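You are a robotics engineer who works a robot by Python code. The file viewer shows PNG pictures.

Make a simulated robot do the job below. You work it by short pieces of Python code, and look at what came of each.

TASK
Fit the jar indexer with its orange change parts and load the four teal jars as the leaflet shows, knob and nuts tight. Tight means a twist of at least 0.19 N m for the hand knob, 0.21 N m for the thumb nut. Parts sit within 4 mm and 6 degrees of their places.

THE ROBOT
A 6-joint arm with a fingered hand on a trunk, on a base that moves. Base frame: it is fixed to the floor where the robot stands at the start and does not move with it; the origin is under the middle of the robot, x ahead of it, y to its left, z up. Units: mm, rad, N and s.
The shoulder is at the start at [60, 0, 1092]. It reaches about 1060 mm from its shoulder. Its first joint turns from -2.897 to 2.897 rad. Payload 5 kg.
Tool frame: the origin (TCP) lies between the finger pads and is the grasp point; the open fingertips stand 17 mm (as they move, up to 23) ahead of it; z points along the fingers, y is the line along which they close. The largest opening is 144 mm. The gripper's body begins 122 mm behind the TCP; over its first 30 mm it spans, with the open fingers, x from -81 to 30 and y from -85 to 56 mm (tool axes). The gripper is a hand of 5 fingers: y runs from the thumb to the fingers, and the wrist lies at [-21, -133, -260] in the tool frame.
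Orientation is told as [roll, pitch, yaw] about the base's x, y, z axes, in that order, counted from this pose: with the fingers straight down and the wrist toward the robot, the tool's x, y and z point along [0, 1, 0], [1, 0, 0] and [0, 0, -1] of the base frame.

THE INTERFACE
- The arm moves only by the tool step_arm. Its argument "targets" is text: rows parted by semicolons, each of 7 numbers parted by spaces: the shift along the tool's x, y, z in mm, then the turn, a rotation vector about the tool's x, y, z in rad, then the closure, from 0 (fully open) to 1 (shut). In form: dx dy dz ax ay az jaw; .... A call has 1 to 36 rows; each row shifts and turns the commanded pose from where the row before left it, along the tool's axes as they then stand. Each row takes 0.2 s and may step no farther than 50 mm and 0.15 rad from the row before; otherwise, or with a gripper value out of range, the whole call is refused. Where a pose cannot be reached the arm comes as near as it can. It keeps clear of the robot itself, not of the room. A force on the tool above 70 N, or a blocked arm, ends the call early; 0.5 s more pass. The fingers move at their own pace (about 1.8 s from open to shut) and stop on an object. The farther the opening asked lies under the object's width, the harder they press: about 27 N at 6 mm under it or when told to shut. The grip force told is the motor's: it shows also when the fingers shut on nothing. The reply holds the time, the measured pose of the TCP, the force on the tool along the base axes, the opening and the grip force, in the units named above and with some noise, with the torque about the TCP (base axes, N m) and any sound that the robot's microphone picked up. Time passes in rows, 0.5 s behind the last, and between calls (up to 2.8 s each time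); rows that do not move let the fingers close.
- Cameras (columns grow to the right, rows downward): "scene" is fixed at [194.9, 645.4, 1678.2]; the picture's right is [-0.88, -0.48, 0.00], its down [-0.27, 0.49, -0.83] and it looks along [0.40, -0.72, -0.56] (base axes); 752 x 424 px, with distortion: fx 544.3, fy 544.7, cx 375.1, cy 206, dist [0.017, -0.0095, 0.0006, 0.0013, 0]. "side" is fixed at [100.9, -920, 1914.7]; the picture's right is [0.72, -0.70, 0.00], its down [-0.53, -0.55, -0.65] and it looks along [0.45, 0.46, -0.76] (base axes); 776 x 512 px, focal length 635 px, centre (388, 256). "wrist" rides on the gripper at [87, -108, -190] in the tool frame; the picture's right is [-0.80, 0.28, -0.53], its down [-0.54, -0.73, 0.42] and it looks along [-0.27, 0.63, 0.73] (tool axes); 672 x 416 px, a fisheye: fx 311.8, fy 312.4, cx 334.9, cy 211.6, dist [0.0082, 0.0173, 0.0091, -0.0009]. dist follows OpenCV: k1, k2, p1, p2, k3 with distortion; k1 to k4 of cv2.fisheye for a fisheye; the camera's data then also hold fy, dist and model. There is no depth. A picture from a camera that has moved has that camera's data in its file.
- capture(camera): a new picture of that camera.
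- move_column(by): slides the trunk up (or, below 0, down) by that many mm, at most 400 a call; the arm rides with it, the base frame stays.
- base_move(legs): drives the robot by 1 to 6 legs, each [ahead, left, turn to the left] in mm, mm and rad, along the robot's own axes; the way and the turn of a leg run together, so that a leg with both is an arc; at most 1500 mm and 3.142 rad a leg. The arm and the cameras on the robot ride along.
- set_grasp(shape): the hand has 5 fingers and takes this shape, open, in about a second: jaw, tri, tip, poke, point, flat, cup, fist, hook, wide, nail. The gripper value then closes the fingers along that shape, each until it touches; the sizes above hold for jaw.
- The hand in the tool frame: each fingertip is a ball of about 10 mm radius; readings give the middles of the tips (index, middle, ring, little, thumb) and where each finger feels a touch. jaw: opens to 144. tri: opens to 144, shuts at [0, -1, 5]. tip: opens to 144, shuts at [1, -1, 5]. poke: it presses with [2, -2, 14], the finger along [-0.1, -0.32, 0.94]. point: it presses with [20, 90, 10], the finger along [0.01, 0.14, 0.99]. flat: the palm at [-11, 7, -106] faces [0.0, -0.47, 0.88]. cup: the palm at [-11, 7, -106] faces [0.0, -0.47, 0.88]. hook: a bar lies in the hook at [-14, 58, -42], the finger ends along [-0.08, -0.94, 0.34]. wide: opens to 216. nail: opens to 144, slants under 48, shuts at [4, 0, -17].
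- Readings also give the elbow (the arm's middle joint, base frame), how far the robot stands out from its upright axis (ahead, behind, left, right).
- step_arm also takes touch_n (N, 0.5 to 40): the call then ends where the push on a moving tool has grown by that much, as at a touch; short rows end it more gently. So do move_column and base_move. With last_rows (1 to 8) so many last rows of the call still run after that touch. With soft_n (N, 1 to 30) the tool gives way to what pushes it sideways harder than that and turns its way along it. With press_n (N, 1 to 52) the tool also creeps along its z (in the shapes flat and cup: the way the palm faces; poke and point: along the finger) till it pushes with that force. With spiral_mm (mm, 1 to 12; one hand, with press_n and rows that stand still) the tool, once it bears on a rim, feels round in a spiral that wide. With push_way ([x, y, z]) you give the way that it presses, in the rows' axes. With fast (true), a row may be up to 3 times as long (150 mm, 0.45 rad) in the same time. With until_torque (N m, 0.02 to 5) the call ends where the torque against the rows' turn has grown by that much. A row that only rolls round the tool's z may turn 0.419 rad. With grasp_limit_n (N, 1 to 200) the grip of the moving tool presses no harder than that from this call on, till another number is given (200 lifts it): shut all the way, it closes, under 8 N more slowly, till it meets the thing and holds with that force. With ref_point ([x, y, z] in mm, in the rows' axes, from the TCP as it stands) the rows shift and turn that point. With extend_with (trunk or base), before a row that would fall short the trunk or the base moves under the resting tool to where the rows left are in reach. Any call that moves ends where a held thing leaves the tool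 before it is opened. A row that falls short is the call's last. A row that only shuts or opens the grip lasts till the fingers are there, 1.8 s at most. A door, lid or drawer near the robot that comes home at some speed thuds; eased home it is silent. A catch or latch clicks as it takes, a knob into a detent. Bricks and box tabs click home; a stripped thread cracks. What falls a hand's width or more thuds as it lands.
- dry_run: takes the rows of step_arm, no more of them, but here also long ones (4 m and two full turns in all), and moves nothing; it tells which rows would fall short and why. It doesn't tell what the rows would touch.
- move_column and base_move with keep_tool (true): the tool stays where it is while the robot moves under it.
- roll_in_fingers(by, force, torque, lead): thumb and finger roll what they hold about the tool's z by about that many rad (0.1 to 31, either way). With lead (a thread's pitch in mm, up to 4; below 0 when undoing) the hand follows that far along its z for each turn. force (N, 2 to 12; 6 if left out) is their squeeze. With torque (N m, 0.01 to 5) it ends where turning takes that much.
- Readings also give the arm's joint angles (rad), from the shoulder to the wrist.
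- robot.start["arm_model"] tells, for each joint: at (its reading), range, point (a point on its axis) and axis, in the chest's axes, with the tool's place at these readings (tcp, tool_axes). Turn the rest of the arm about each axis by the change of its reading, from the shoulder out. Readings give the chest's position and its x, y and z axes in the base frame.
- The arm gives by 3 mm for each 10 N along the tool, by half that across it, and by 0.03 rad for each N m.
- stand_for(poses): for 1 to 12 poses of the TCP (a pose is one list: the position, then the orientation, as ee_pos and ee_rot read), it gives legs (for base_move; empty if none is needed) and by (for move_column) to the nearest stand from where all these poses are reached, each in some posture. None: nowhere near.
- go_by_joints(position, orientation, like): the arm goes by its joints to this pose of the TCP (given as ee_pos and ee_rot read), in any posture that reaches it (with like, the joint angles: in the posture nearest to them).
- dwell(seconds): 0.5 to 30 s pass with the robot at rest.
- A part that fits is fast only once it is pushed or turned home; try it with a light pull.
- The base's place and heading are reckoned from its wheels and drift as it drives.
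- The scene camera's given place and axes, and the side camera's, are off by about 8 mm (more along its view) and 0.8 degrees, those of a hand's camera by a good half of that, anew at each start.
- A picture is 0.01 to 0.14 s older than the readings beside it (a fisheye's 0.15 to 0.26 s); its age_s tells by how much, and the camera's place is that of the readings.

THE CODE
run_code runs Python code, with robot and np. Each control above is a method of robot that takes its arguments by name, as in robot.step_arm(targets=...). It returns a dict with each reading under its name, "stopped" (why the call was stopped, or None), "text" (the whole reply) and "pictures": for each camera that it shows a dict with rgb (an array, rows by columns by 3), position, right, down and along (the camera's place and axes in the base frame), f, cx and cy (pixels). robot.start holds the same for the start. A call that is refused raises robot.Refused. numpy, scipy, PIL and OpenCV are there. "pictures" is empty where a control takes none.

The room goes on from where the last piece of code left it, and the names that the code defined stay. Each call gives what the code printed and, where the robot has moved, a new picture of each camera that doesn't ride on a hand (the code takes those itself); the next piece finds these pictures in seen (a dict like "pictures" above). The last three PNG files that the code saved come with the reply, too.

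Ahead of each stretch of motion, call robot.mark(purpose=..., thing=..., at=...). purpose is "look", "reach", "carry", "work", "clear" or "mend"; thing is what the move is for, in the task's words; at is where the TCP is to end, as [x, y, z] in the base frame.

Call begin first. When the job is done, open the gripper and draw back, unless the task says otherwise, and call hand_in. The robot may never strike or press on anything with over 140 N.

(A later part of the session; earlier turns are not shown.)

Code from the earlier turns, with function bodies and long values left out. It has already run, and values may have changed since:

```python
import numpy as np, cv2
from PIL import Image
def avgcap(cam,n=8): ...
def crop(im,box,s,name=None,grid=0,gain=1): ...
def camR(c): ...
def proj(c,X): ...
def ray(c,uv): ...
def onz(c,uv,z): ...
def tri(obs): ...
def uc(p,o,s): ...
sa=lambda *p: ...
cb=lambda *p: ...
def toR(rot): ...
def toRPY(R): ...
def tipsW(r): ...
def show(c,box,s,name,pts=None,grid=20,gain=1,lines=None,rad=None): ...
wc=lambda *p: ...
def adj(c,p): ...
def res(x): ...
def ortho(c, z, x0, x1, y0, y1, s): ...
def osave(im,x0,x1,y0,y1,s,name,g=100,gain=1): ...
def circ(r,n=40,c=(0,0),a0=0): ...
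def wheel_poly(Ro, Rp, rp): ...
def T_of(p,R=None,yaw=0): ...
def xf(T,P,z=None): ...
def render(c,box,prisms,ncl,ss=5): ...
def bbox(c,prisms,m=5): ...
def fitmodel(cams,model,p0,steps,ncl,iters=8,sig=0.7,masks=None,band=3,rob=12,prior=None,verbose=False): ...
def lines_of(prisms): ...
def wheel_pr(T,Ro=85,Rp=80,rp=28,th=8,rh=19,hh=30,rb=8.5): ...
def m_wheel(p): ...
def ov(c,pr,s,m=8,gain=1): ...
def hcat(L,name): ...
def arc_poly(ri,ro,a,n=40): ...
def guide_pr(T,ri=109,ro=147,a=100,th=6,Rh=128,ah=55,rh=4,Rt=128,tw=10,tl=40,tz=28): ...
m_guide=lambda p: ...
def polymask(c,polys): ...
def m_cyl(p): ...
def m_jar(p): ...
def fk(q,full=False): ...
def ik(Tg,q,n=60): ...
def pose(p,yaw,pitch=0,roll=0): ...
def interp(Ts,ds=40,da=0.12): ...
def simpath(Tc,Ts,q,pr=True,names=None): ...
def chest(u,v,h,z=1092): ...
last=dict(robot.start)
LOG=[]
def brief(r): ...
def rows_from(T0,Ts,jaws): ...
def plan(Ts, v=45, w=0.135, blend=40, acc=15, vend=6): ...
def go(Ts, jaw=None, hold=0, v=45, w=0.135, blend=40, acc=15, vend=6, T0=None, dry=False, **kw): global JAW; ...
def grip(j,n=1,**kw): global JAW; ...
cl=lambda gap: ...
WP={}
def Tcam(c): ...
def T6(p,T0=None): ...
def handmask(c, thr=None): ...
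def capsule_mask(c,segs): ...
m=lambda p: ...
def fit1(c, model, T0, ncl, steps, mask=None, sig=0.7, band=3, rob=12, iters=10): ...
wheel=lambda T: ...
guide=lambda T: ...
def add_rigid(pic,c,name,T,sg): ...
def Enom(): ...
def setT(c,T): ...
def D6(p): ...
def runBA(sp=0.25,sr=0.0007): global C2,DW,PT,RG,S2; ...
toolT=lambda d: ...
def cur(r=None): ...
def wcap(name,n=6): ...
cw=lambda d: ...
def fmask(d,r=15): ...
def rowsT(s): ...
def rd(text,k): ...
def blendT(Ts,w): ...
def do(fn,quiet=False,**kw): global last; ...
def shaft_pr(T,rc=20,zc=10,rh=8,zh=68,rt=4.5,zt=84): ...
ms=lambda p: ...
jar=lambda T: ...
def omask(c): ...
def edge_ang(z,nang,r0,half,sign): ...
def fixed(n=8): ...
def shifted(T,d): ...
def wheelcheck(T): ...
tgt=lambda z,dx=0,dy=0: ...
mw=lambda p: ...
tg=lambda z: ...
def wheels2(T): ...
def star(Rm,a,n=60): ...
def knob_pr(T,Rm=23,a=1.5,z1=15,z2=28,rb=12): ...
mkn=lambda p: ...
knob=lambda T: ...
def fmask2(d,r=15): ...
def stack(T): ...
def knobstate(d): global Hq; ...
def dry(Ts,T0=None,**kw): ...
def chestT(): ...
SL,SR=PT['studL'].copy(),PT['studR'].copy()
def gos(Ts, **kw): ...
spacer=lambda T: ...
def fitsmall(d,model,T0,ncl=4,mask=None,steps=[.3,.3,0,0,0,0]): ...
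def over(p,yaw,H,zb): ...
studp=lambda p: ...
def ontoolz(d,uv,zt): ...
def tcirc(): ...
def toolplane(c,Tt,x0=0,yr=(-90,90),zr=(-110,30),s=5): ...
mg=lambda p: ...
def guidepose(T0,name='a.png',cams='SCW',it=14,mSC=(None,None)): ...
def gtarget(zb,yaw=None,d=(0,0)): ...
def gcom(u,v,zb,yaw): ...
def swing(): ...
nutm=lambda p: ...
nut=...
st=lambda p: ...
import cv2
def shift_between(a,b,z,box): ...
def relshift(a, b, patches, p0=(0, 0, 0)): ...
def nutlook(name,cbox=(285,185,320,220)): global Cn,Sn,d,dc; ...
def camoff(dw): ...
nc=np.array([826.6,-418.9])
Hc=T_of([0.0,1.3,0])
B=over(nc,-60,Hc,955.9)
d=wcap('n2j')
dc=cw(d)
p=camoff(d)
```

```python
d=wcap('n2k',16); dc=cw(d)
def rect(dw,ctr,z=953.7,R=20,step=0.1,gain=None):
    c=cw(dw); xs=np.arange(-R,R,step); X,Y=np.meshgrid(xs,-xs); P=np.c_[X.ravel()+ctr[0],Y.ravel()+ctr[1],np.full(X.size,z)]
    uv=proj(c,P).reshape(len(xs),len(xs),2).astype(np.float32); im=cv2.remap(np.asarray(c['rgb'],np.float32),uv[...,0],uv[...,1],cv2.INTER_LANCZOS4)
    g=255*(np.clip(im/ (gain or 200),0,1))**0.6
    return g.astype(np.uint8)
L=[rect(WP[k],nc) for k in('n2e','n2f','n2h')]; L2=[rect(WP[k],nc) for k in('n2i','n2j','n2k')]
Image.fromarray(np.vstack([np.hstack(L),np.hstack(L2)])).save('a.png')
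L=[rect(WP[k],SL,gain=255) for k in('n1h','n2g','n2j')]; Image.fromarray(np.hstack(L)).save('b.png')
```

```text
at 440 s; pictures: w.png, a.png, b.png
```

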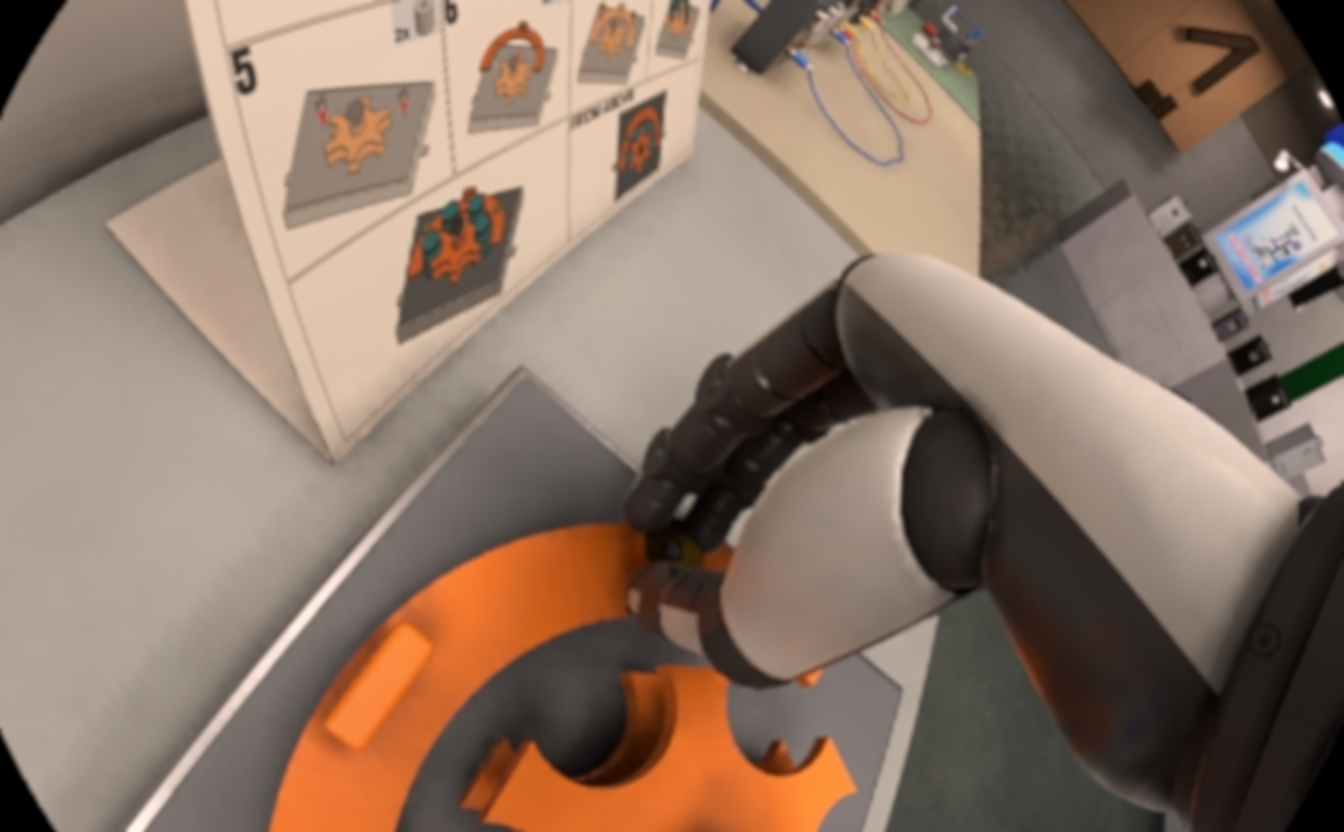

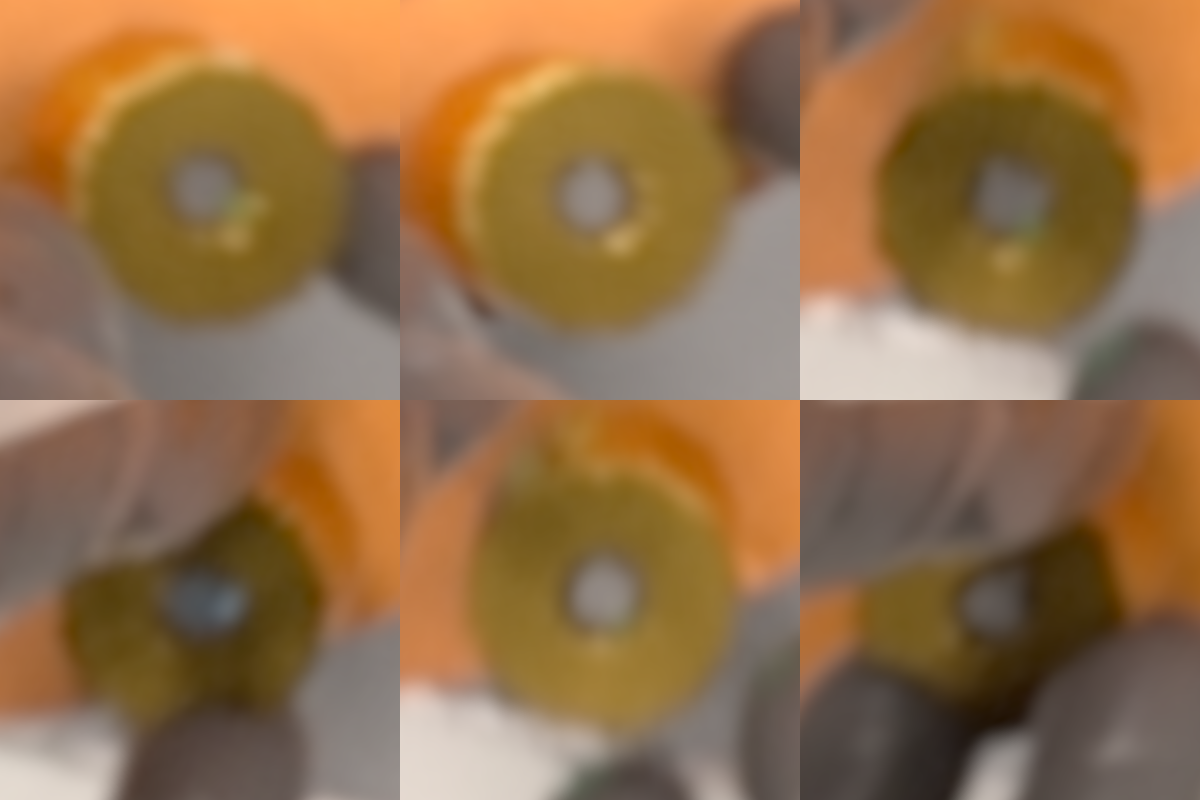

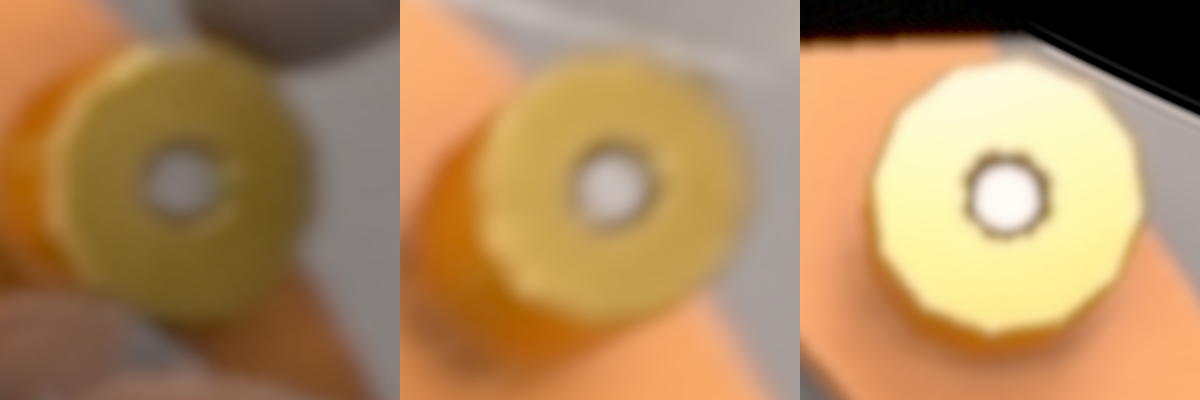

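```python
from scipy.ndimage import map_coordinates,gaussian_filter1d
def phase(dw,ctr,z=953.7,plot=False,rr=(10.5,16.5)):
    c=cw(dw); I=np.asarray(c['rgb'],float); ctr=np.array(ctr[:2],float)
    th=np.radians(np.arange(0,360,2.)); r=np.arange(rr[0],rr[1],0.05)
    for it in range(4):
        P=np.stack([ctr[0]+np.outer(np.cos(th),r),ctr[1]+np.outer(np.sin(th),r),np.full((len(th),len(r)),z)],-1).reshape(-1,3)
        uv=proj(c,P); S=np.stack([map_coordinates(I[...,k],uv.T[::-1],order=3) for k in range(3)],-1).reshape(len(th),len(r),3)
        G=np.linalg.norm(gaussian_filter1d(S,6,axis=1,order=1),axis=-1); G[:,:8]=0; G[:,-8:]=0
        e=[];w=[]
        for g in G:
            m=g.max(); ww=np.clip(g-0.6*m,0,None); e.append((ww*r).sum()/ww.sum()); w.append(m)
        e=np.array(e); w=np.array(w); w=np.minimum(w,np.percentile(w,60))
        A=np.stack([np.ones_like(th),np.cos(th),np.sin(th),np.cos(2*th),np.sin(2*th),np.cos(12*th),np.sin(12*th)],1); ww=w.copy()
        for k in range(8):
            s=np.linalg.lstsq(A*ww[:,None],e*ww,rcond=None)[0]; ww=w/(1+((e-A@s)/0.25)**2)
        ctr+=s[1:3]
    # high-pass version
    hp=e-gaussian_filter1d(e,6,mode='wrap'); ok=np.abs(hp)<0.45; zc=(hp*ok*ww*np.exp(12j*th)).sum()/(ok*ww).sum()*2
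    return np.degrees(np.arctan2(s[6],s[5]))/12%30,np.hypot(s[5],s[6]),np.degrees(np.angle(zc))/12%30,abs(zc),s[0],ctr,e
import matplotlib
for k in('n1h','n2c','n2d','n2e','n2f','n2g','n2h','n2j'): print('L',k,np.round(phase(WP[k],(878,-215.3))[:5],2))
for k in('n2e','n2f','n2g','n2h','n2i','n2j','n2k'): print('R',k,np.round(phase(WP[k],nc)[:5],2))
```

```text
Traceback (most recent call last):
  File "code109", line 20, in <module>
    import matplotlib
ModuleNotFoundError: No module named 'matplotlib'
at 440 s; pictures: none, as the robot has not moved
```

```python
for k in('n1h','n2c','n2d','n2e','n2f','n2g','n2h','n2j'): print('L',k,np.round(phase(WP[k],(878,-215.3))[:5],2))
for k in('n2e','n2f','n2g','n2h','n2i','n2j','n2k'): print('R',k,np.round(phase(WP[k],nc)[:5],2))
```

```text
L n1h [21.68  0.14 21.26  0.15 13.57]
L n2c [17.23  0.11 13.93  0.06 13.86]
L n2d [22.06  0.06 23.94  0.06 13.84]
L n2e [25.39  0.11 24.62  0.08 13.67]
L n2f [22.55  0.04 20.13  0.04 13.76]
L n2g [21.31  0.14 20.18  0.1  13.74]
L n2h [22.44  0.16 22.94  0.14 13.32]
L n2j [21.27  0.14 21.39  0.13 13.7 ]
R n2e [12.92  0.11 13.88  0.11 13.05]
R n2f [ 6.56  0.02  9.45  0.05 13.31]
R n2g [13.26  0.19 14.22  0.21 13.  ]
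R n2h [11.05  0.14 13.76  0.13 13.33]
R n2i [14.03  0.11 13.99  0.12 13.47]
R n2j [ 5.01  0.08  7.49  0.1  13.81]
R n2k [ 1.3   0.2   0.12  0.11 13.03]
at 440 s; pictures: none, as the robot has not moved
```

```python
r=do('step_arm',targets='; '.join(['0 0 0 0 0 0.04 1']*13),until_torque=0.13,ref_point=[-2.2,3.0,0]); print(tcirc())
```

```text
time_s 443.2 | ee_pos [830.9, -419.2, 955.3] | ee_rot [-0.001, -0.003, -2.206] | ft_force [2.1, -0.5, 1.2] | wrist_torque [0.01, 0.1, 0.03] | finger_gap 11.9 | gripper_force 27.2 | stopped None
    fingertips: [[12.0, 10.8, 4.0], [-13.1, 14.7, 3.9], [-35.8, -5.7, -93.2], [-51.9, -7.3, -99.5], [9.7, -10.6, 2.1]]
    touch: [[9.1, 7.2, 3.4], [-11.1, 12.3, 3.6], -, -, [7.0, -6.7, 2.1]]
    joints allow a turn about the tool's z of: [2.094, -1.571]
    meas [ 830.5 -418.8  955.5] [  -0.09   -0.18 -126.34] cmd [ 828.3 -417.3  955.9] [  -0.04   -0.   -126.35]
(array([-2.9778706 ,  1.91608117,  3.03333333]), np.float64(13.183123921978696))
at 443 s; pictures: scene, side
```

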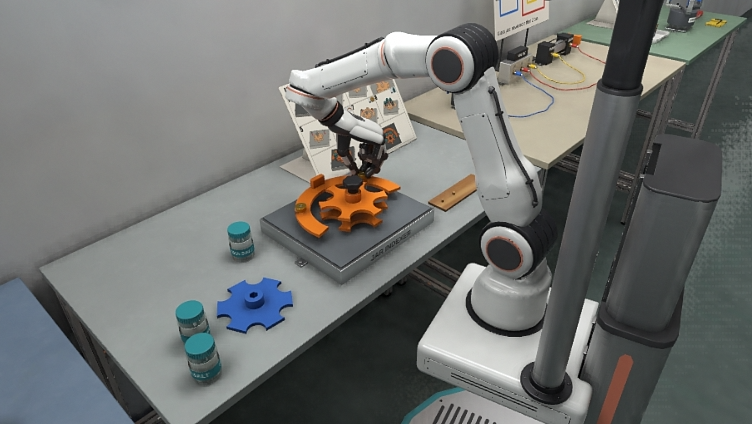

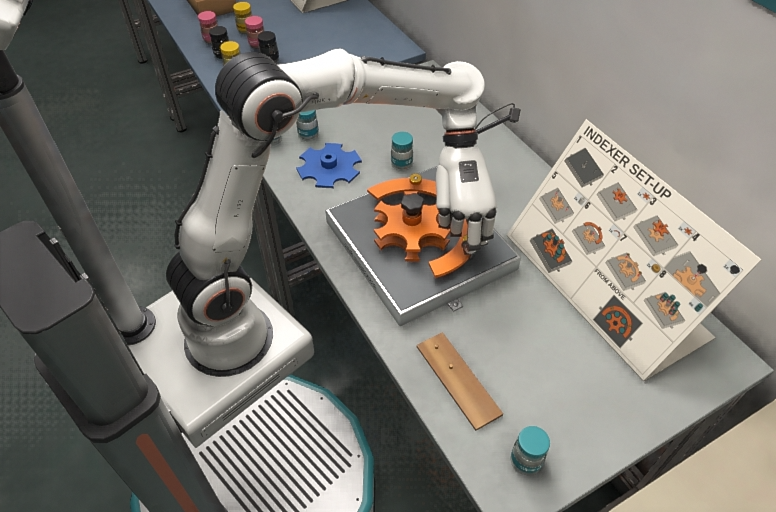

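```python
d=wcap('n2l',12); dc=cw(d); Sn,Cn=fixed(12); p=camoff(d); print('true',(d['T'][:3,3]-p).round(1))
tp=xf(d['T'],d['tips'][[0,1,4]])
mod=nut(T_of([*nc,953.7-15]))
hcat([show(dc,(295,235,385,320),7,None,grid=10,gain=2.5),show(dc,(295,235,385,320),7,None,grid=10,gain=2.5,pts=tp,rad=10,lines=lines_of(mod))],'a.png')
hcat([show(Sn,(450,220,495,262),15,None,grid=10,gain=1.7),show(Cn,(340,150,385,192),15,None,grid=10,gain=1.7,pts=tp)],'b.png')
```

```text
true [ 829.1 -418.6  953.9]
at 443 s; pictures: w.png, a.png, b.png
```

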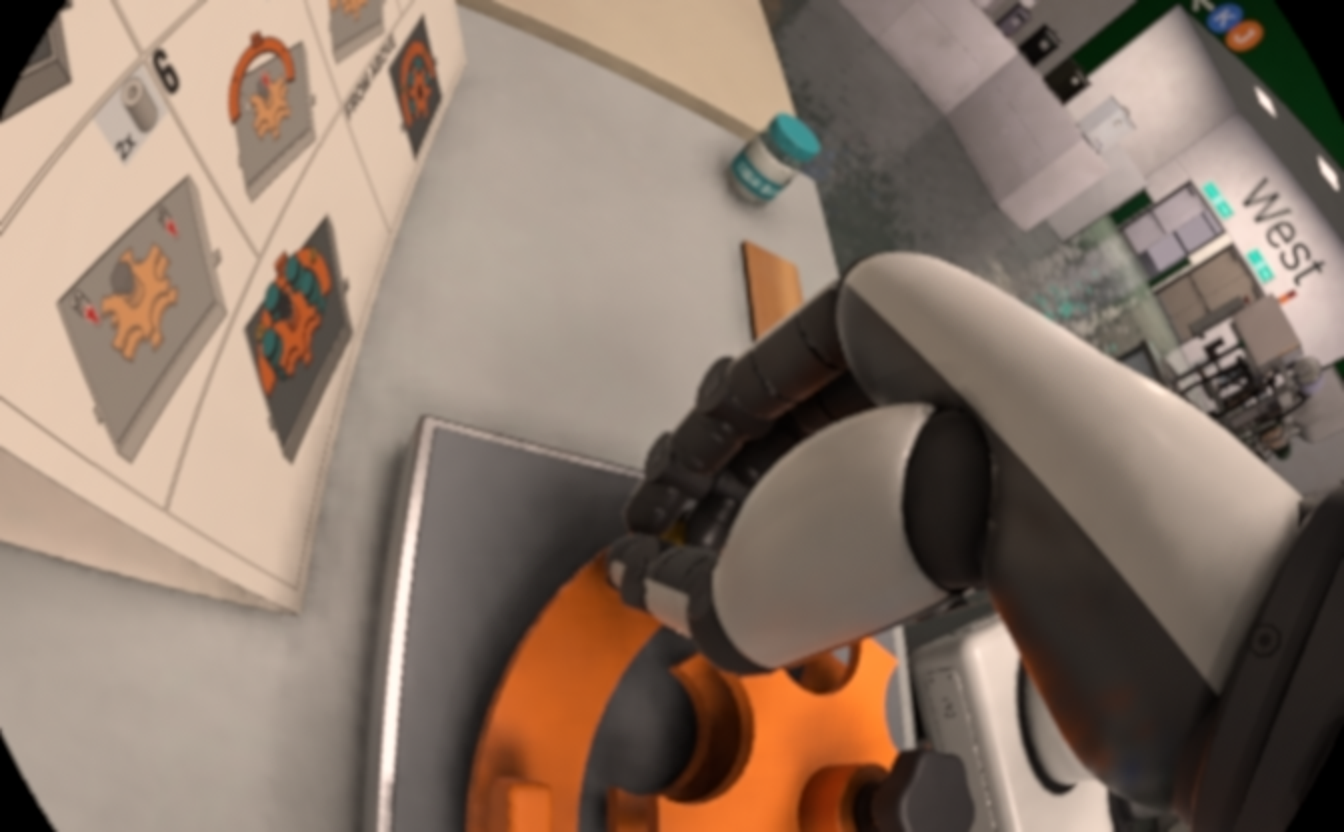

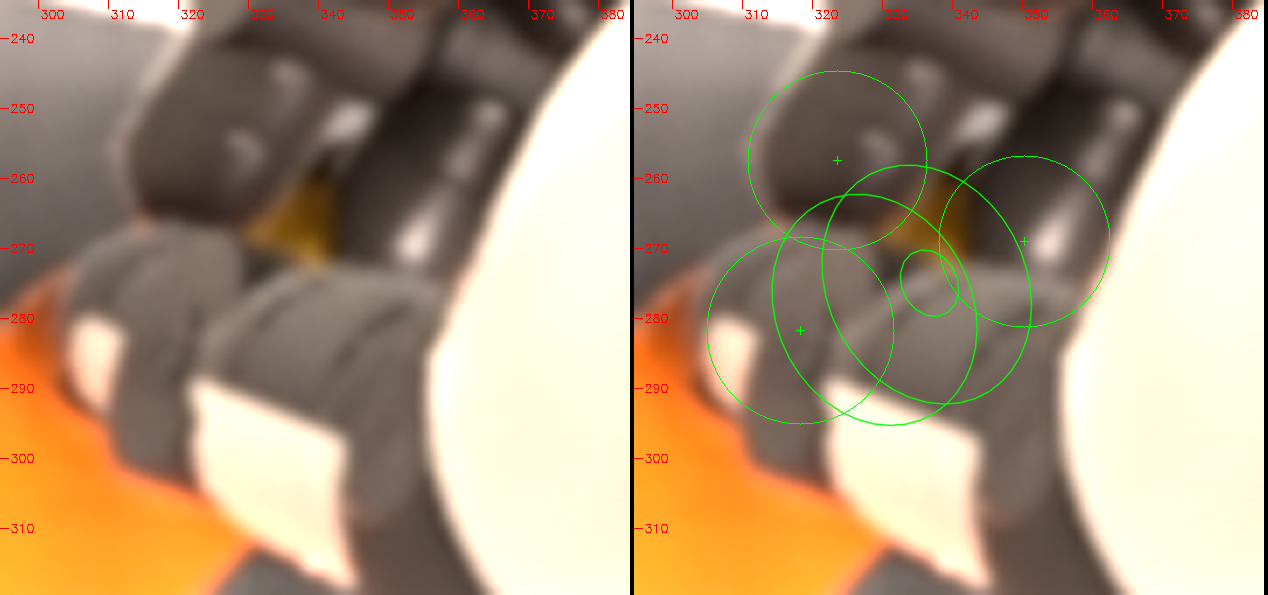

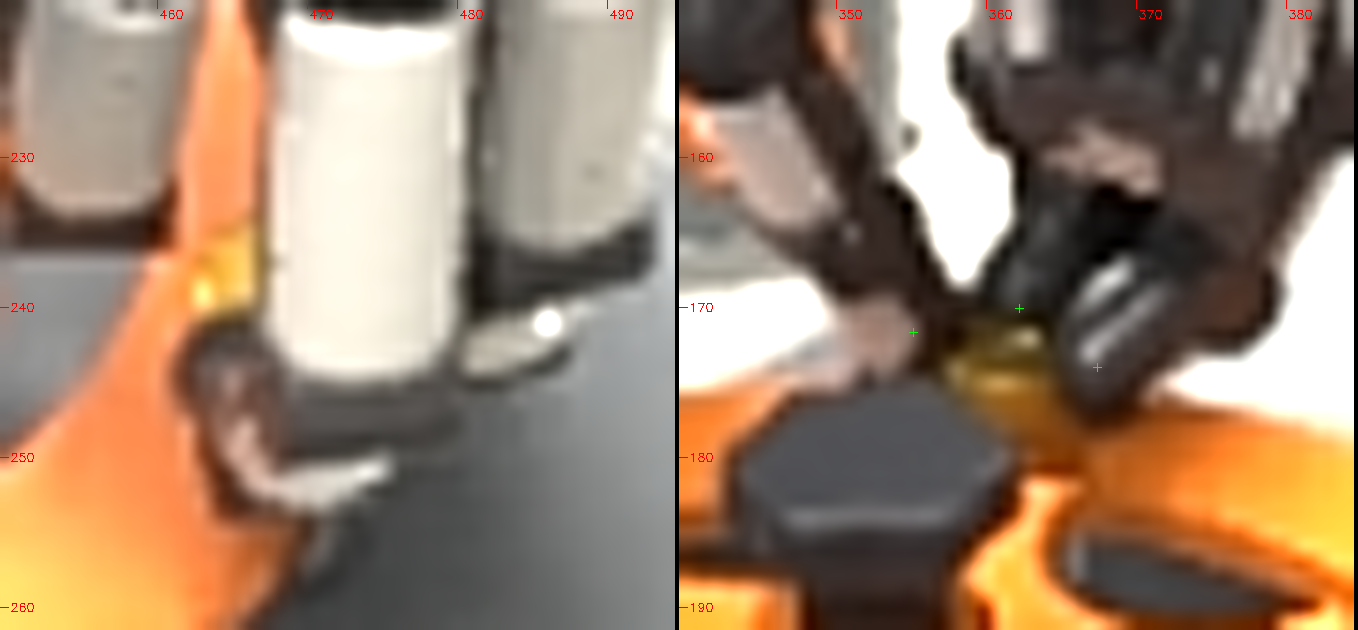

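```python
known=('time_s','ee_pos','ee_rot','ft_force','mean force','wrist_torque','finger_gap','gripper_force','shape','fingertips','touch','joint angles','elbow','joints allow','trunk travel','robot x','stands out','chest')
for i,(fn,kw,t) in enumerate(LOG):
    ex=[l for l in t.split('\n') if not l.startswith(known)]
    if ex: print(i,fn,t.split('\n')[0],ex)
print(last.keys())
```

```text
10 step_arm time_s: 24.4 ["stopped in row 18: the force on the tool changed by as much as was asked; the commanded pose now lies on the row's line, as far along as the tool got"]
16 step_arm time_s: 41.7 ["stopped in row 12: the force on the tool changed by as much as was asked; the commanded pose now lies on the row's line, as far along as the tool got"]
23 step_arm time_s: 58.4 ["stopped in row 4: the force on the tool changed by as much as was asked; the commanded pose now lies on the row's line, as far along as the tool got"]
26 roll_in_fingers time_s: 82.0 ['fingers rolled: 6.283', 'strokes: 10']
27 roll_in_fingers time_s: 140.3 ['fingers rolled: 11.572', 'strokes: 15', 'stopped: the grip shut on nothing']
32 step_arm time_s: 149.5 ['stopped in row 9: the torque grew by the amount asked; the commanded pose is now the measured one']
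34 step_arm time_s: 154.1 ["out of reach, approached as far as the arm can: row 11 (row 11: the arm would meet the robot's body; short by 17.0 mm and 0.122 rad)"]
39 step_arm time_s: 168.0 ["stopped in row 14: the force on the tool changed by as much as was asked; the commanded pose now lies on the row's line, as far along as the tool got"]
45 step_arm time_s: 184.6 ["stopped in row 14: the force on the tool changed by as much as was asked; the commanded pose now lies on the row's line, as far along as the tool got"]
60 step_arm time_s: 224.5 ["stopped in row 6: the force on the tool changed by as much as was asked; the commanded pose now lies on the row's line, as far along as the tool got"]
64 step_arm time_s: 236.0 ["stopped in row 11: the force on the tool changed by as much as was asked; the commanded pose now lies on the row's line, as far along as the tool got"]
65 step_arm time_s: 240.2 ["stopped in row 17: the force on the tool changed by as much as was asked; the commanded pose now lies on the row's line, as far along as the tool got"]
66 roll_in_fingers time_s: 299.5 ['fingers rolled: 20.054', 'strokes: 30']
74 step_arm time_s: 326.3 ["stopped in row 17: the force on the tool changed by as much as was asked; the commanded pose now lies on the row's line, as far along as the tool got"]
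75 roll_in_fingers time_s: 397.2 ['fingers rolled: 16.965', 'strokes: 22']
dict_keys(['stopped', 'text', 'time_s', 'ee_pos', 'ee_rot', 'ft_force', 'wrist_torque', 'finger_gap', 'gripper_force', 'shape', 'fingertips', 'touch', 'joint angles', 'elbow', "joints allow a turn about the tool's z of", 'trunk travel left (down, up)', 'robot x, y, heading', 'stands out', 'chest position', 'chest axes', 'pictures'])
at 443 s; pictures: none, as the robot has not moved
```

```python
nc=np.array([826.9,-418.3]); Hc=T_of([-0.2,1.6,0])
B=over(nc,-60,Hc,955.9)
robot.mark(purpose='mend',thing='second thumb nut',at=[float(x) for x in B[:3,3]])
r=grip(cl(36),1)
r=go([over(nc,-118,Hc,958.5),over(nc,-68,Hc,958.5),B],v=30,w=0.11,acc=10,vend=3,hold=2,blend=20)
d=wcap('n2m',16); dc=cw(d); p=camoff(d); print('true',(d['T'][:3,3]-p).round(1))
for k in('n2h','n2j','n2m'): ph=phase(WP[k],nc); print('R',k,np.round(ph[:5],2),ph[5].round(1))
Image.fromarray(np.hstack([rect(WP[k],phase(WP[k],nc)[5],R=18,step=0.08,gain=170) for k in('n2h','n2j','n2m')])).save('a.png')
```

```text
time_s 444.9 | ee_pos [829.9, -418.3, 956.2] | ee_rot [0.003, 0.001, -2.203] | ft_force [0.5, 1.3, 7.4] | wrist_torque [0.19, -0.38, 0.0] | finger_gap 36.6 | gripper_force 0.1 | stopped None
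    mean force: [0.64, -0.65, 2.26]
    fingertips: [[11.9, 28.4, 6.1], [-11.7, 28.1, 5.2], [-35.0, -10.5, -79.1], [-53.4, -11.7, -88.4], [0.1, -30.7, 4.2]]
    touch: [-, [-18.9, 25.0, 16.8], -, -, -]
    joints allow a turn about the tool's z of: [2.094, -1.571]
    meas [ 829.1 -417.7  956.6] [   0.11    0.12 -126.27] cmd [ 828.5 -417.4  956.1] [   0.      0.03 -126.33]
time_s 448.1 | ee_pos [826.6, -418.7, 954.8] | ee_rot [-0.001, 0.002, -1.054] | ft_force [0.1, 0.2, 0.1] | wrist_torque [0.02, -0.02, -0.01] | finger_gap 36.3 | gripper_force 0.0 | stopped None
    mean force: [0.23, 0.4, 0.01]
    fingertips: [[11.9, 28.4, 6.1], [-11.7, 28.1, 5.2], [-35.0, -10.5, -79.1], [-51.8, -10.5, -88.3], [0.1, -30.7, 4.2]]
    joints allow a turn about the tool's z of: [3.142, -0.349]
    meas [ 826.6 -418.4  955.2] [ -0.05   0.15 -60.32] cmd [ 826.4 -417.2  955.7] [ -0.01   0.04 -60.08]
true [ 827.2 -418.8  954. ]
R n2h [11.05  0.14 13.76  0.13 13.33] [ 827.2 -419.9]
R n2j [ 4.45  0.07  7.29  0.09 13.79] [ 827.1 -419.5]
R n2m [ 6.46  0.46  5.03  0.16 13.4 ] [ 826.9 -419.6]
at 448 s; pictures: scene, side, w.png, a.png
```

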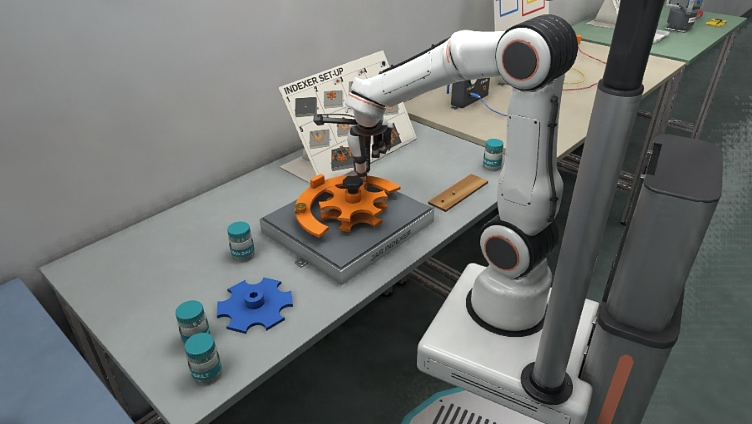

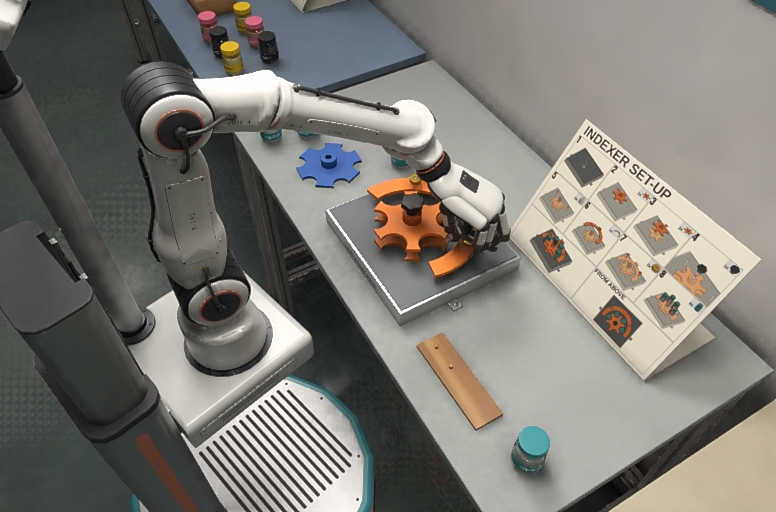

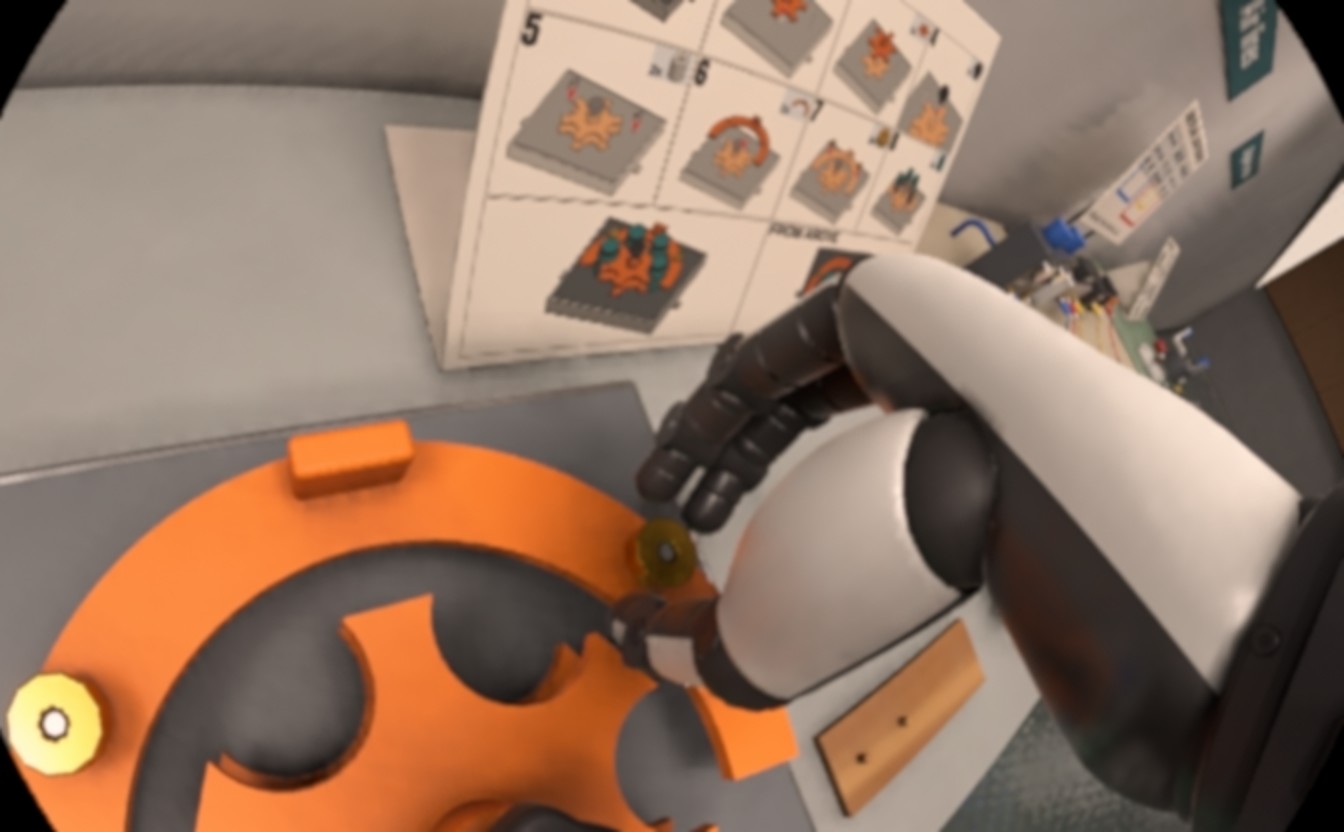

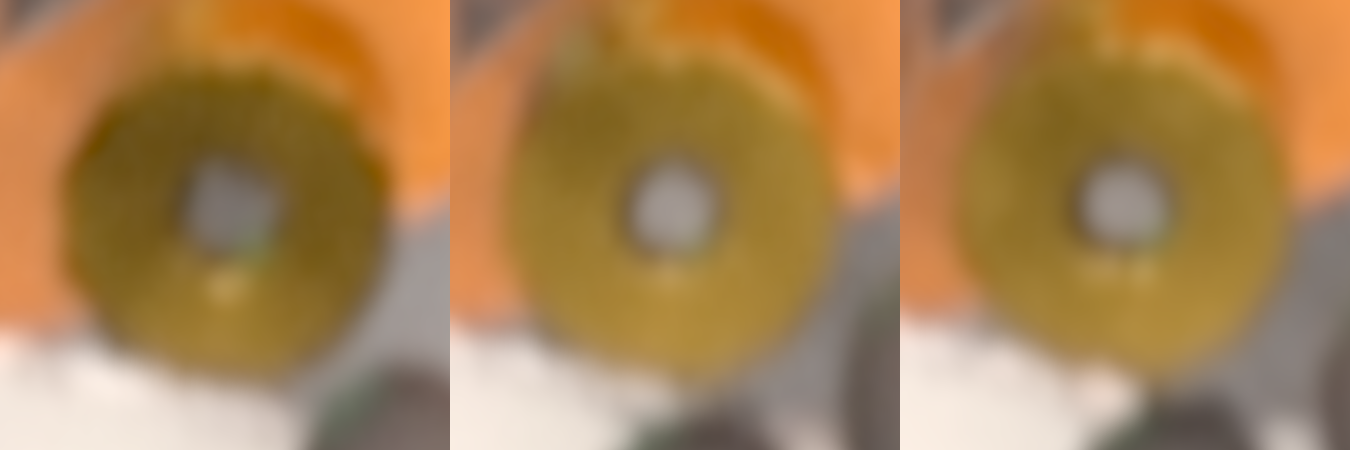

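```python
def studoff(dw,ctr):
    c=cw(dw); cc=phase(dw,ctr)[5]; R=6.5; step=0.1
    xs=np.arange(-R,R+1e-6,step); X,Y=np.meshgrid(xs,xs); P=np.c_[X.ravel()+cc[0],Y.ravel()+cc[1],np.full(X.size,953.7)]
    uv=proj(c,P); I=np.asarray(c['rgb'],float); S=np.stack([map_coordinates(I[...,k],uv.T[::-1],order=3) for k in range(3)],-1)
    b=S[:,2]; bg=np.percentile(b,20); w=np.clip(b-bg-0.35*(b.max()-bg),0,None)
    m=np.array([(w*X.ravel()).sum(),(w*Y.ravel()).sum()])/w.sum()
    v=c['position'][:2]-cc; tan=np.linalg.norm(v)/(c['position'][2]-953.7); v/=np.linalg.norm(v)
    return round(m@v,2),round(m@[-v[1],v[0]],2),round(tan,2),round(np.sqrt((b>bg+0.5*(b.max()-bg)).sum()*step**2/np.pi),2)
for k in('n1g','n1h','n2g','n2h','n2j','n2m'): print('L',k,studoff(WP[k],(878,-215.3)))
for k in('n2d','n2e','n2f','n2h','n2j','n2m'): print('R',k,studoff(WP[k],nc))
A=np.hstack([rect(WP[k],phase(WP[k],(878,-215.3))[5],R=9,step=0.06,gain=g) for k,g in(('n1g',170),('n1h',170),('n2j',255),('n2m',255))])
B_=np.hstack([rect(WP[k],phase(WP[k],nc)[5],R=9,step=0.06,gain=170) for k in('n2e','n2f','n2j','n2m')])
Image.fromarray(np.vstack([A,B_])).save('a.png')
```

```text
L n1g (np.float64(2.14), np.float64(0.45), np.float64(0.72), np.float64(2.67))
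L n1h (np.float64(0.91), np.float64(-0.84), np.float64(0.73), np.float64(2.99))
L n2g (np.float64(0.11), np.float64(-0.17), np.float64(0.96), np.float64(2.88))
L n2h (np.float64(-0.81), np.float64(-0.83), np.float64(0.37), np.float64(3.59))
L n2j (np.float64(-0.11), np.float64(-0.9), np.float64(0.37), np.float64(3.47))
L n2m (np.float64(-0.56), np.float64(-0.69), np.float64(0.37), np.float64(3.42))
R n2d (np.float64(3.12), np.float64(-0.09), np.float64(0.73), np.float64(2.65))
R n2e (np.float64(1.37), np.float64(-0.2), np.float64(0.73), np.float64(2.98))
R n2f (np.float64(0.95), np.float64(-0.62), np.float64(0.73), np.float64(2.96))
R n2h (np.float64(0.94), np.float64(-0.36), np.float64(0.73), np.float64(3.36))
R n2j (np.float64(1.17), np.float64(0.26), np.float64(0.73), np.float64(2.99))
R n2m (np.float64(1.54), np.float64(0.22), np.float64(0.73), np.float64(2.95))
at 448 s; pictures: a.png
```

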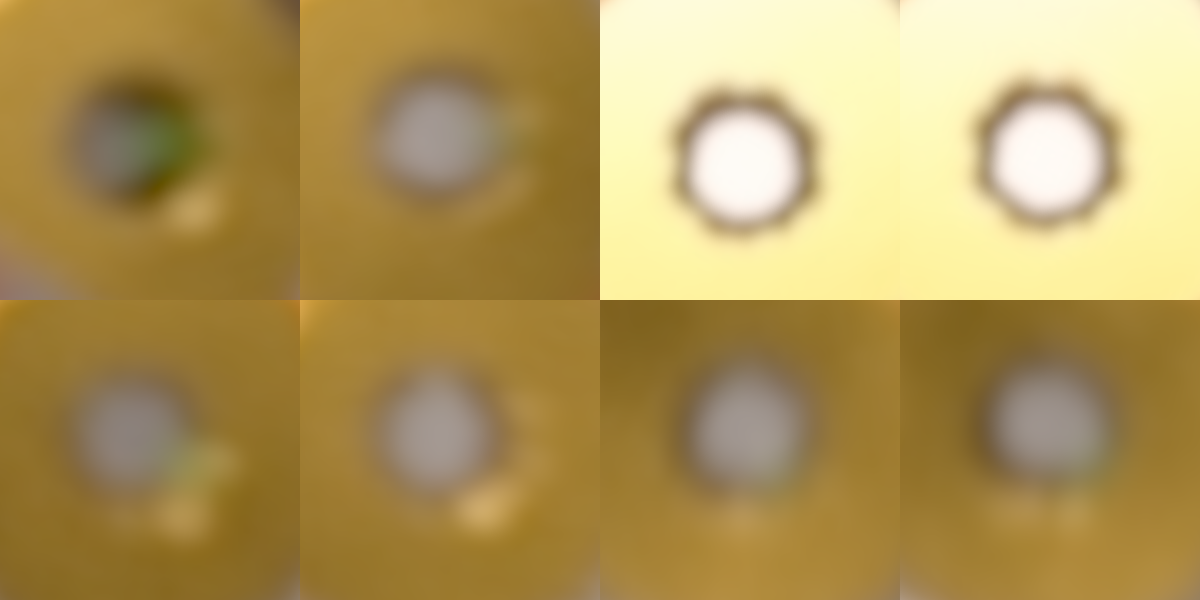

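```python
robot.mark(purpose='work',thing='second thumb nut',at=[float(x) for x in cur()[:3,3]])
JAW=1.0
r=do('step_arm',targets='0 -1.0 -0.5 0 0 0 %.4f; 0 0 0 0 0 0 1; 0 0 0 0 0 0 1; 0 0 0 0 0 0 1'%cl(33),grasp_limit_n=20,quiet=True)
def st_():
    c,R=tcirc(); tp=np.array(last['fingertips'])[[0,1,4]]
    print('yaw %.1f'%np.degrees(last['ee_rot'][2]),'tq',last['wrist_torque'],'F',last['ft_force'],'gap',last['finger_gap'],'grip',last['gripper_force'],'c',np.round(c,1),None if R is None else round(R,1),'D',np.linalg.norm(tp[:,:2]-c[:2],axis=1).round(1),'tipx',tp[:,0],last['stopped'])
    return c
c=st_()
for k in range(4):
    tz=last['wrist_torque'][2]
    if tz>0.26: break
    r=do('step_arm',targets='; '.join(['0 0 0 0 0 0.022 1']*3),until_torque=max(0.05,0.30-tz),ref_point=[float(c[0]),float(c[1]),0],quiet=True); st_()
```

```text
yaw -60.4 tq [0.01, -0.03, -0.01] F [2.1, -0.8, 0.1] gap 20.3 grip 13.7 c [-0.4  1.8  4.8] 13.6 D [20.6 22.1 21.3] tipx [ 12.2 -13.3   0.3] None
yaw -64.0 tq [0.02, 0.0, 0.03] F [0.0, -0.1, 0.0] gap 19.9 grip 13.9 c [-2.6  1.3  5. ] 13.2 D [22.3 21.4 21.1] tipx [ 12.2 -13.3  -0.2] None
yaw -67.4 tq [0.02, 0.0, 0.05] F [0.3, 1.1, -0.7] gap 19.1 grip 14.3 c [-1.9  1.3  4.9] 13.7 D [20.8 20.1 21.2] tipx [ 12.6 -11.9  -1.2] None
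yaw -71.3 tq [-0.02, 0.0, 0.09] F [0.3, 1.7, -0.4] gap 18.4 grip 20.1 c [-0.9  2.   4.7] 13.2 D [19.7 20.6 20.5] tipx [ 12.6 -13.   -1.1] None
yaw -74.9 tq [-0.04, 0.0, 0.16] F [-0.1, 2.4, 0.4] gap 18.0 grip 19.8 c [-0.9  2.4  4.7] 13.3 D [19.7 20.3 21.3] tipx [ 13.1 -13.   -1.8] None
at 454 s; pictures: scene, side
```

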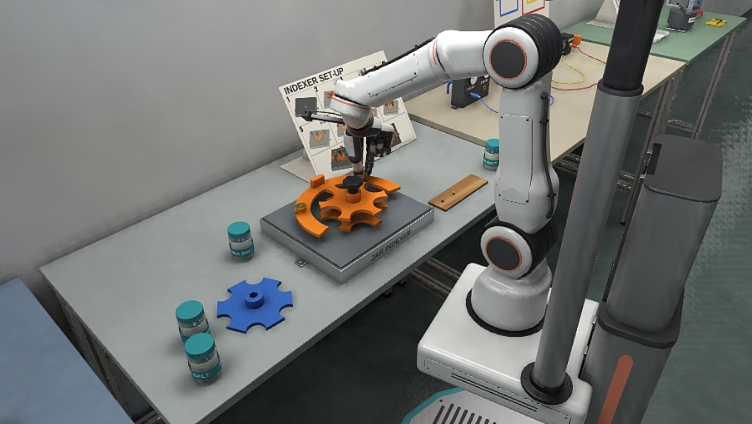

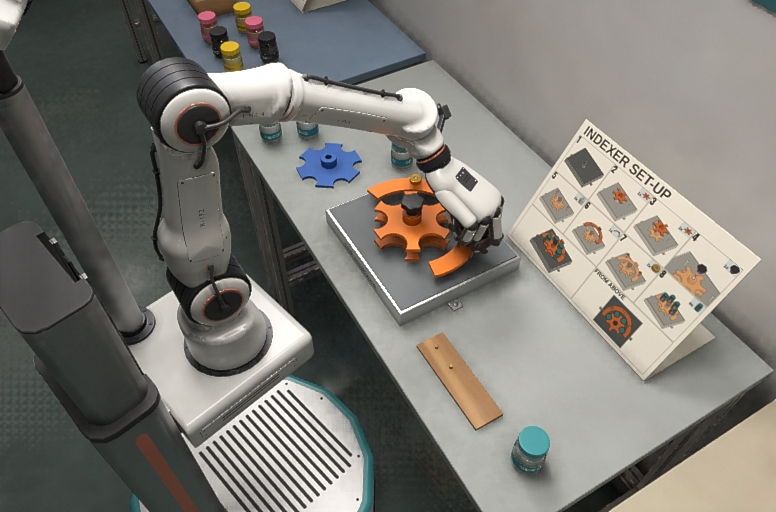

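```python
for k in range(4):
    tz=last['wrist_torque'][2]
    if tz>0.265 or (k>0 and tz<tprev-0.04): break
    tprev=tz
    r=do('step_arm',targets='; '.join(['0 0 0 0 0 0.022 1']*3),until_torque=max(0.05,0.30-tz),ref_point=[-0.9,2.2,0],quiet=True); st_()
```

```text
yaw -78.7 tq [0.02, 0.01, 0.19] F [1.0, 1.5, -0.1] gap 16.4 grip 20.3 c [-2.2  1.4  4.4] 13.2 D [20.5 17.6 19.2] tipx [ 11.3 -11.3  -0.5] None
yaw -82.2 tq [0.02, -0.01, 0.29] F [1.7, 1.4, 0.3] gap 15.7 grip 19.9 c [-1.6  2.4  4.3] 13.0 D [19.3 17.1 20.1] tipx [ 11.3 -11.3  -0.5] None
at 456 s; pictures: scene, side
```

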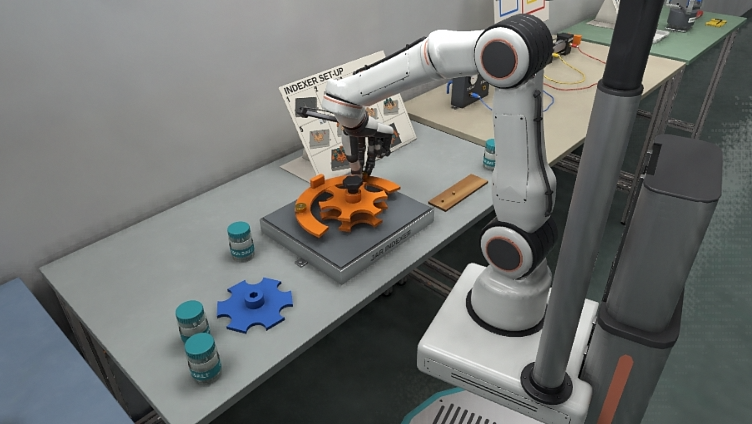

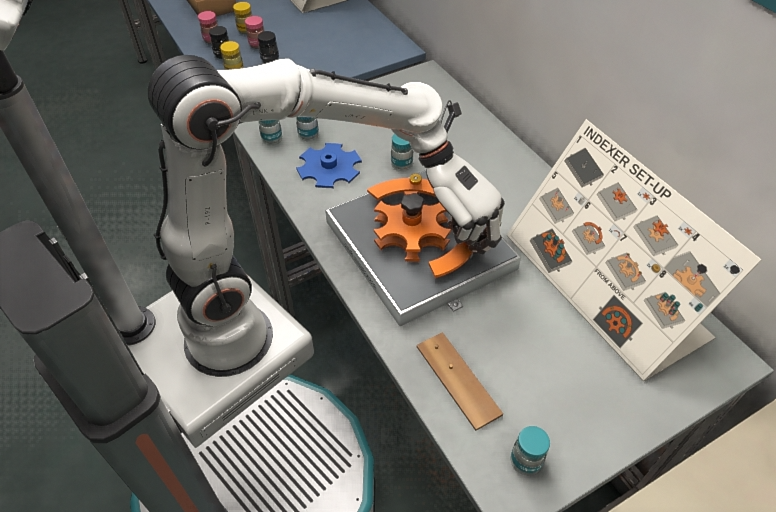

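```python
for k in range(2):
    r=do('dwell',seconds=0.5,quiet=True); st_()
print(r['text'])
print(PT)
```

```text
yaw -82.2 tq [0.02, -0.03, 0.28] F [1.3, 2.3, 0.5] gap 16.0 grip 19.5 c [-1.7  2.4  4.5] 12.9 D [19.3 17.  20.2] tipx [ 11.3 -11.3  -0.5] None
yaw -82.2 tq [-0.01, -0.03, 0.3] F [0.6, 2.4, 0.3] gap 16.0 grip 19.8 c [-1.6  2.2  4.7] 13.0 D [19.5 17.3 19.9] tipx [ 11.3 -11.3  -0.5] None
time_s: 457.0
ee_pos: [828.5, -416.8, 956.1]
ee_rot: [0.0, 0.003, -1.434]
ft_force: [0.6, 2.4, 0.3]
mean force: [0.71, 1.45, 0.2]
wrist_torque: [-0.01, -0.03, 0.3]
finger_gap: 16.0
gripper_force: 19.8
shape: tri
fingertips: [[11.3, 16.8, 4.7], [-11.3, 16.5, 5.4], [-36.4, -6.3, -93.6], [-52.6, -6.6, -99.6], [-0.5, -17.7, 2.6]]
touch: [[6.6, 12.2, 5.8], [-9.4, 12.5, 5.6], -, -, [0.0, -10.7, 2.6]]
joint angles: [0.173, 0.061, 0.0, 2.044, -1.075, 1.14, 1.379]
elbow: [418.8, -228.8, 1392.2]
trunk travel left (down, up): [-450.0, 140.0]
robot x, y, heading: [303.5, -217.6, 0.004]
stands out: [614.0, 319.0, 319.0, 319.0]
chest position: [303.0, -216.2, 1041.8]
chest axes: [[1.0, 0.0042, -0.0008], [-0.0042, 1.0, -0.0002], [0.0008, 0.0002, 1.0]]
{'shaft': array([ 780.29106198, -299.42196668,  994.63918677]), 'studL': array([ 878.50060034, -216.16529533,  952.82994544]), 'studR': array([ 826.26228528, -419.07411423,  952.81958108]), 'studLb': array([ 878.50877074, -216.16606615,  905.43079278]), 'studRb': array([ 826.25577781, -419.07403653,  905.41176084]), 'wB': array([830.87175638,  30.66944143, 890.94040166]), 'sp1': array([ 642.3435023 , -526.80638376,  893.57498433]), 'sp2': array([ 620.55168602, -561.71857884,  893.58058268]), 'n1': array([ 608.20809128, -610.09145394,  882.19942827]), 'n2': array([ 595.57791538, -658.49195244,  882.18622702]), 'jR': array([ 581.47422746, -770.15388267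,  940.54386333]), 'jM': array([965.25073612, -88.69236671, 940.50824839]), 'jL1': array([795.24338017, 213.36398122, 940.53796152]), 'jL2': array([872.85283338, 159.51144618, 940.5822505 ]), 'knob': array([ 780.11852492, -843.68314408,  889.31660228]), 'bFL': array([ 703.8197515 , -110.85644723,  901.25740477]), 'bFR': array([ 622.39297114, -425.75403664,  901.26600439]), 'bBL': array([ 983.28608017, -183.64161306,  901.25644277]), 'brd1': array([ 610.57162822, -482.64910648,  866.88689119]), 'brd2': array([ 560.67347085, -674.58320768,  866.89142117]), 'leaf': array([ 858.08783192, -828.10737104,  864.59170086]), 'leafTL': array([1105.42102029, -459.92272579, 1125.7490225 ]), 'leafTR': array([1001.51387648, -865.92616129, 1125.75043638]), ('wR', 0): array([ 828.3124902 , -615.10793107,  867.47138559]), ('wR', 1): array([ 768.11912671, -579.3761666 ,  867.47138559]), ('wR', 2): array([ 707.07782921, -613.63926628,  867.47138559]), ('wR', 3): array([ 706.2298952 , -683.63413043,  867.47138559]), ('wR', 4): array([ 766.42325869, -719.3658949 ,  867.47138559]), ('wR', 5): array([ 827.46455618, -685.10279522,  867.47138559]), ('wL', 0): array([1185.18149084,   86.9787338 ,  867.49638619]), ('wL', 1): array([1125.20533027,  123.07388809,  867.49638619]), ('wL', 2): array([1063.95792941,   89.18058656,  867.49638619]), ('wL', 3): array([1062.68668913,   19.19213074,  867.49638619]), ('wL', 4): array([1122.6628497 ,  -16.90302355,  867.49638619]), ('wL', 5): array([1183.91025056,   16.99027798,  867.49638619]), ('G', 0): array([1089.80582679, -171.50103177,  867.51957974]), ('G', 1): array([1034.17049854, -373.87873115,  867.51957974]), ('G', 2): array([1009.08791045, -258.1471581 ,  867.51957974]), ('G', 3): array([1166.19274886, -168.79532685,  867.51957974]), ('wR2', 0): array([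 877.40582942, -563.81754028,  867.1782194 ]), ('wR2', 1): array([ 815.63434542, -530.88907593,  867.1782194 ]), ('wR2', 2): array([ 756.23171679, -567.92051814,  867.1782194 ]), ('wR2', 3): array([ 758.60057216, -637.88042469,  867.1782194 ]), ('wR2', 4): array([ 820.37205616, -670.80888903,  867.1782194 ]), ('wR2', 5): array([ 879.77468479, -633.77744682,  867.1782194 ]), ('wH', 0): array([ 837.2712735 , -359.03820351, 1014.54341013]), ('wH', 1): array([ 769.3807545 , -341.98307439, 1014.54341013]), ('wH', 2): array([ 720.66531991, -392.25042396, 1014.54341013]), ('wH', 3): array([ 739.84040433, -459.57290265, 1014.54341013]), ('wH', 4): array([ 807.73092333, -476.62803178, 1014.54341013]), ('wH', 5): array([ 856.44635792, -426.3606822 , 1014.54341013]), ('ST', 0): array([ 830.6909507 , -248.43063547,  954.50659551]), ('ST', 1): array([ 762.82096007, -231.29399719,  954.50659551]), ('ST', 2): array([ 714.04520067, -281.50281409,  954.50659551]), ('ST', 3): array([ 733.1394319 , -348.84826927,  954.50659551]), ('ST', 4): array([ 801.00942253, -365.98490755,  954.50659551]), ('ST', 5): array([ 849.78518193, -315.77609065,  954.50659551])}
at 457 s; pictures: scene, side
```

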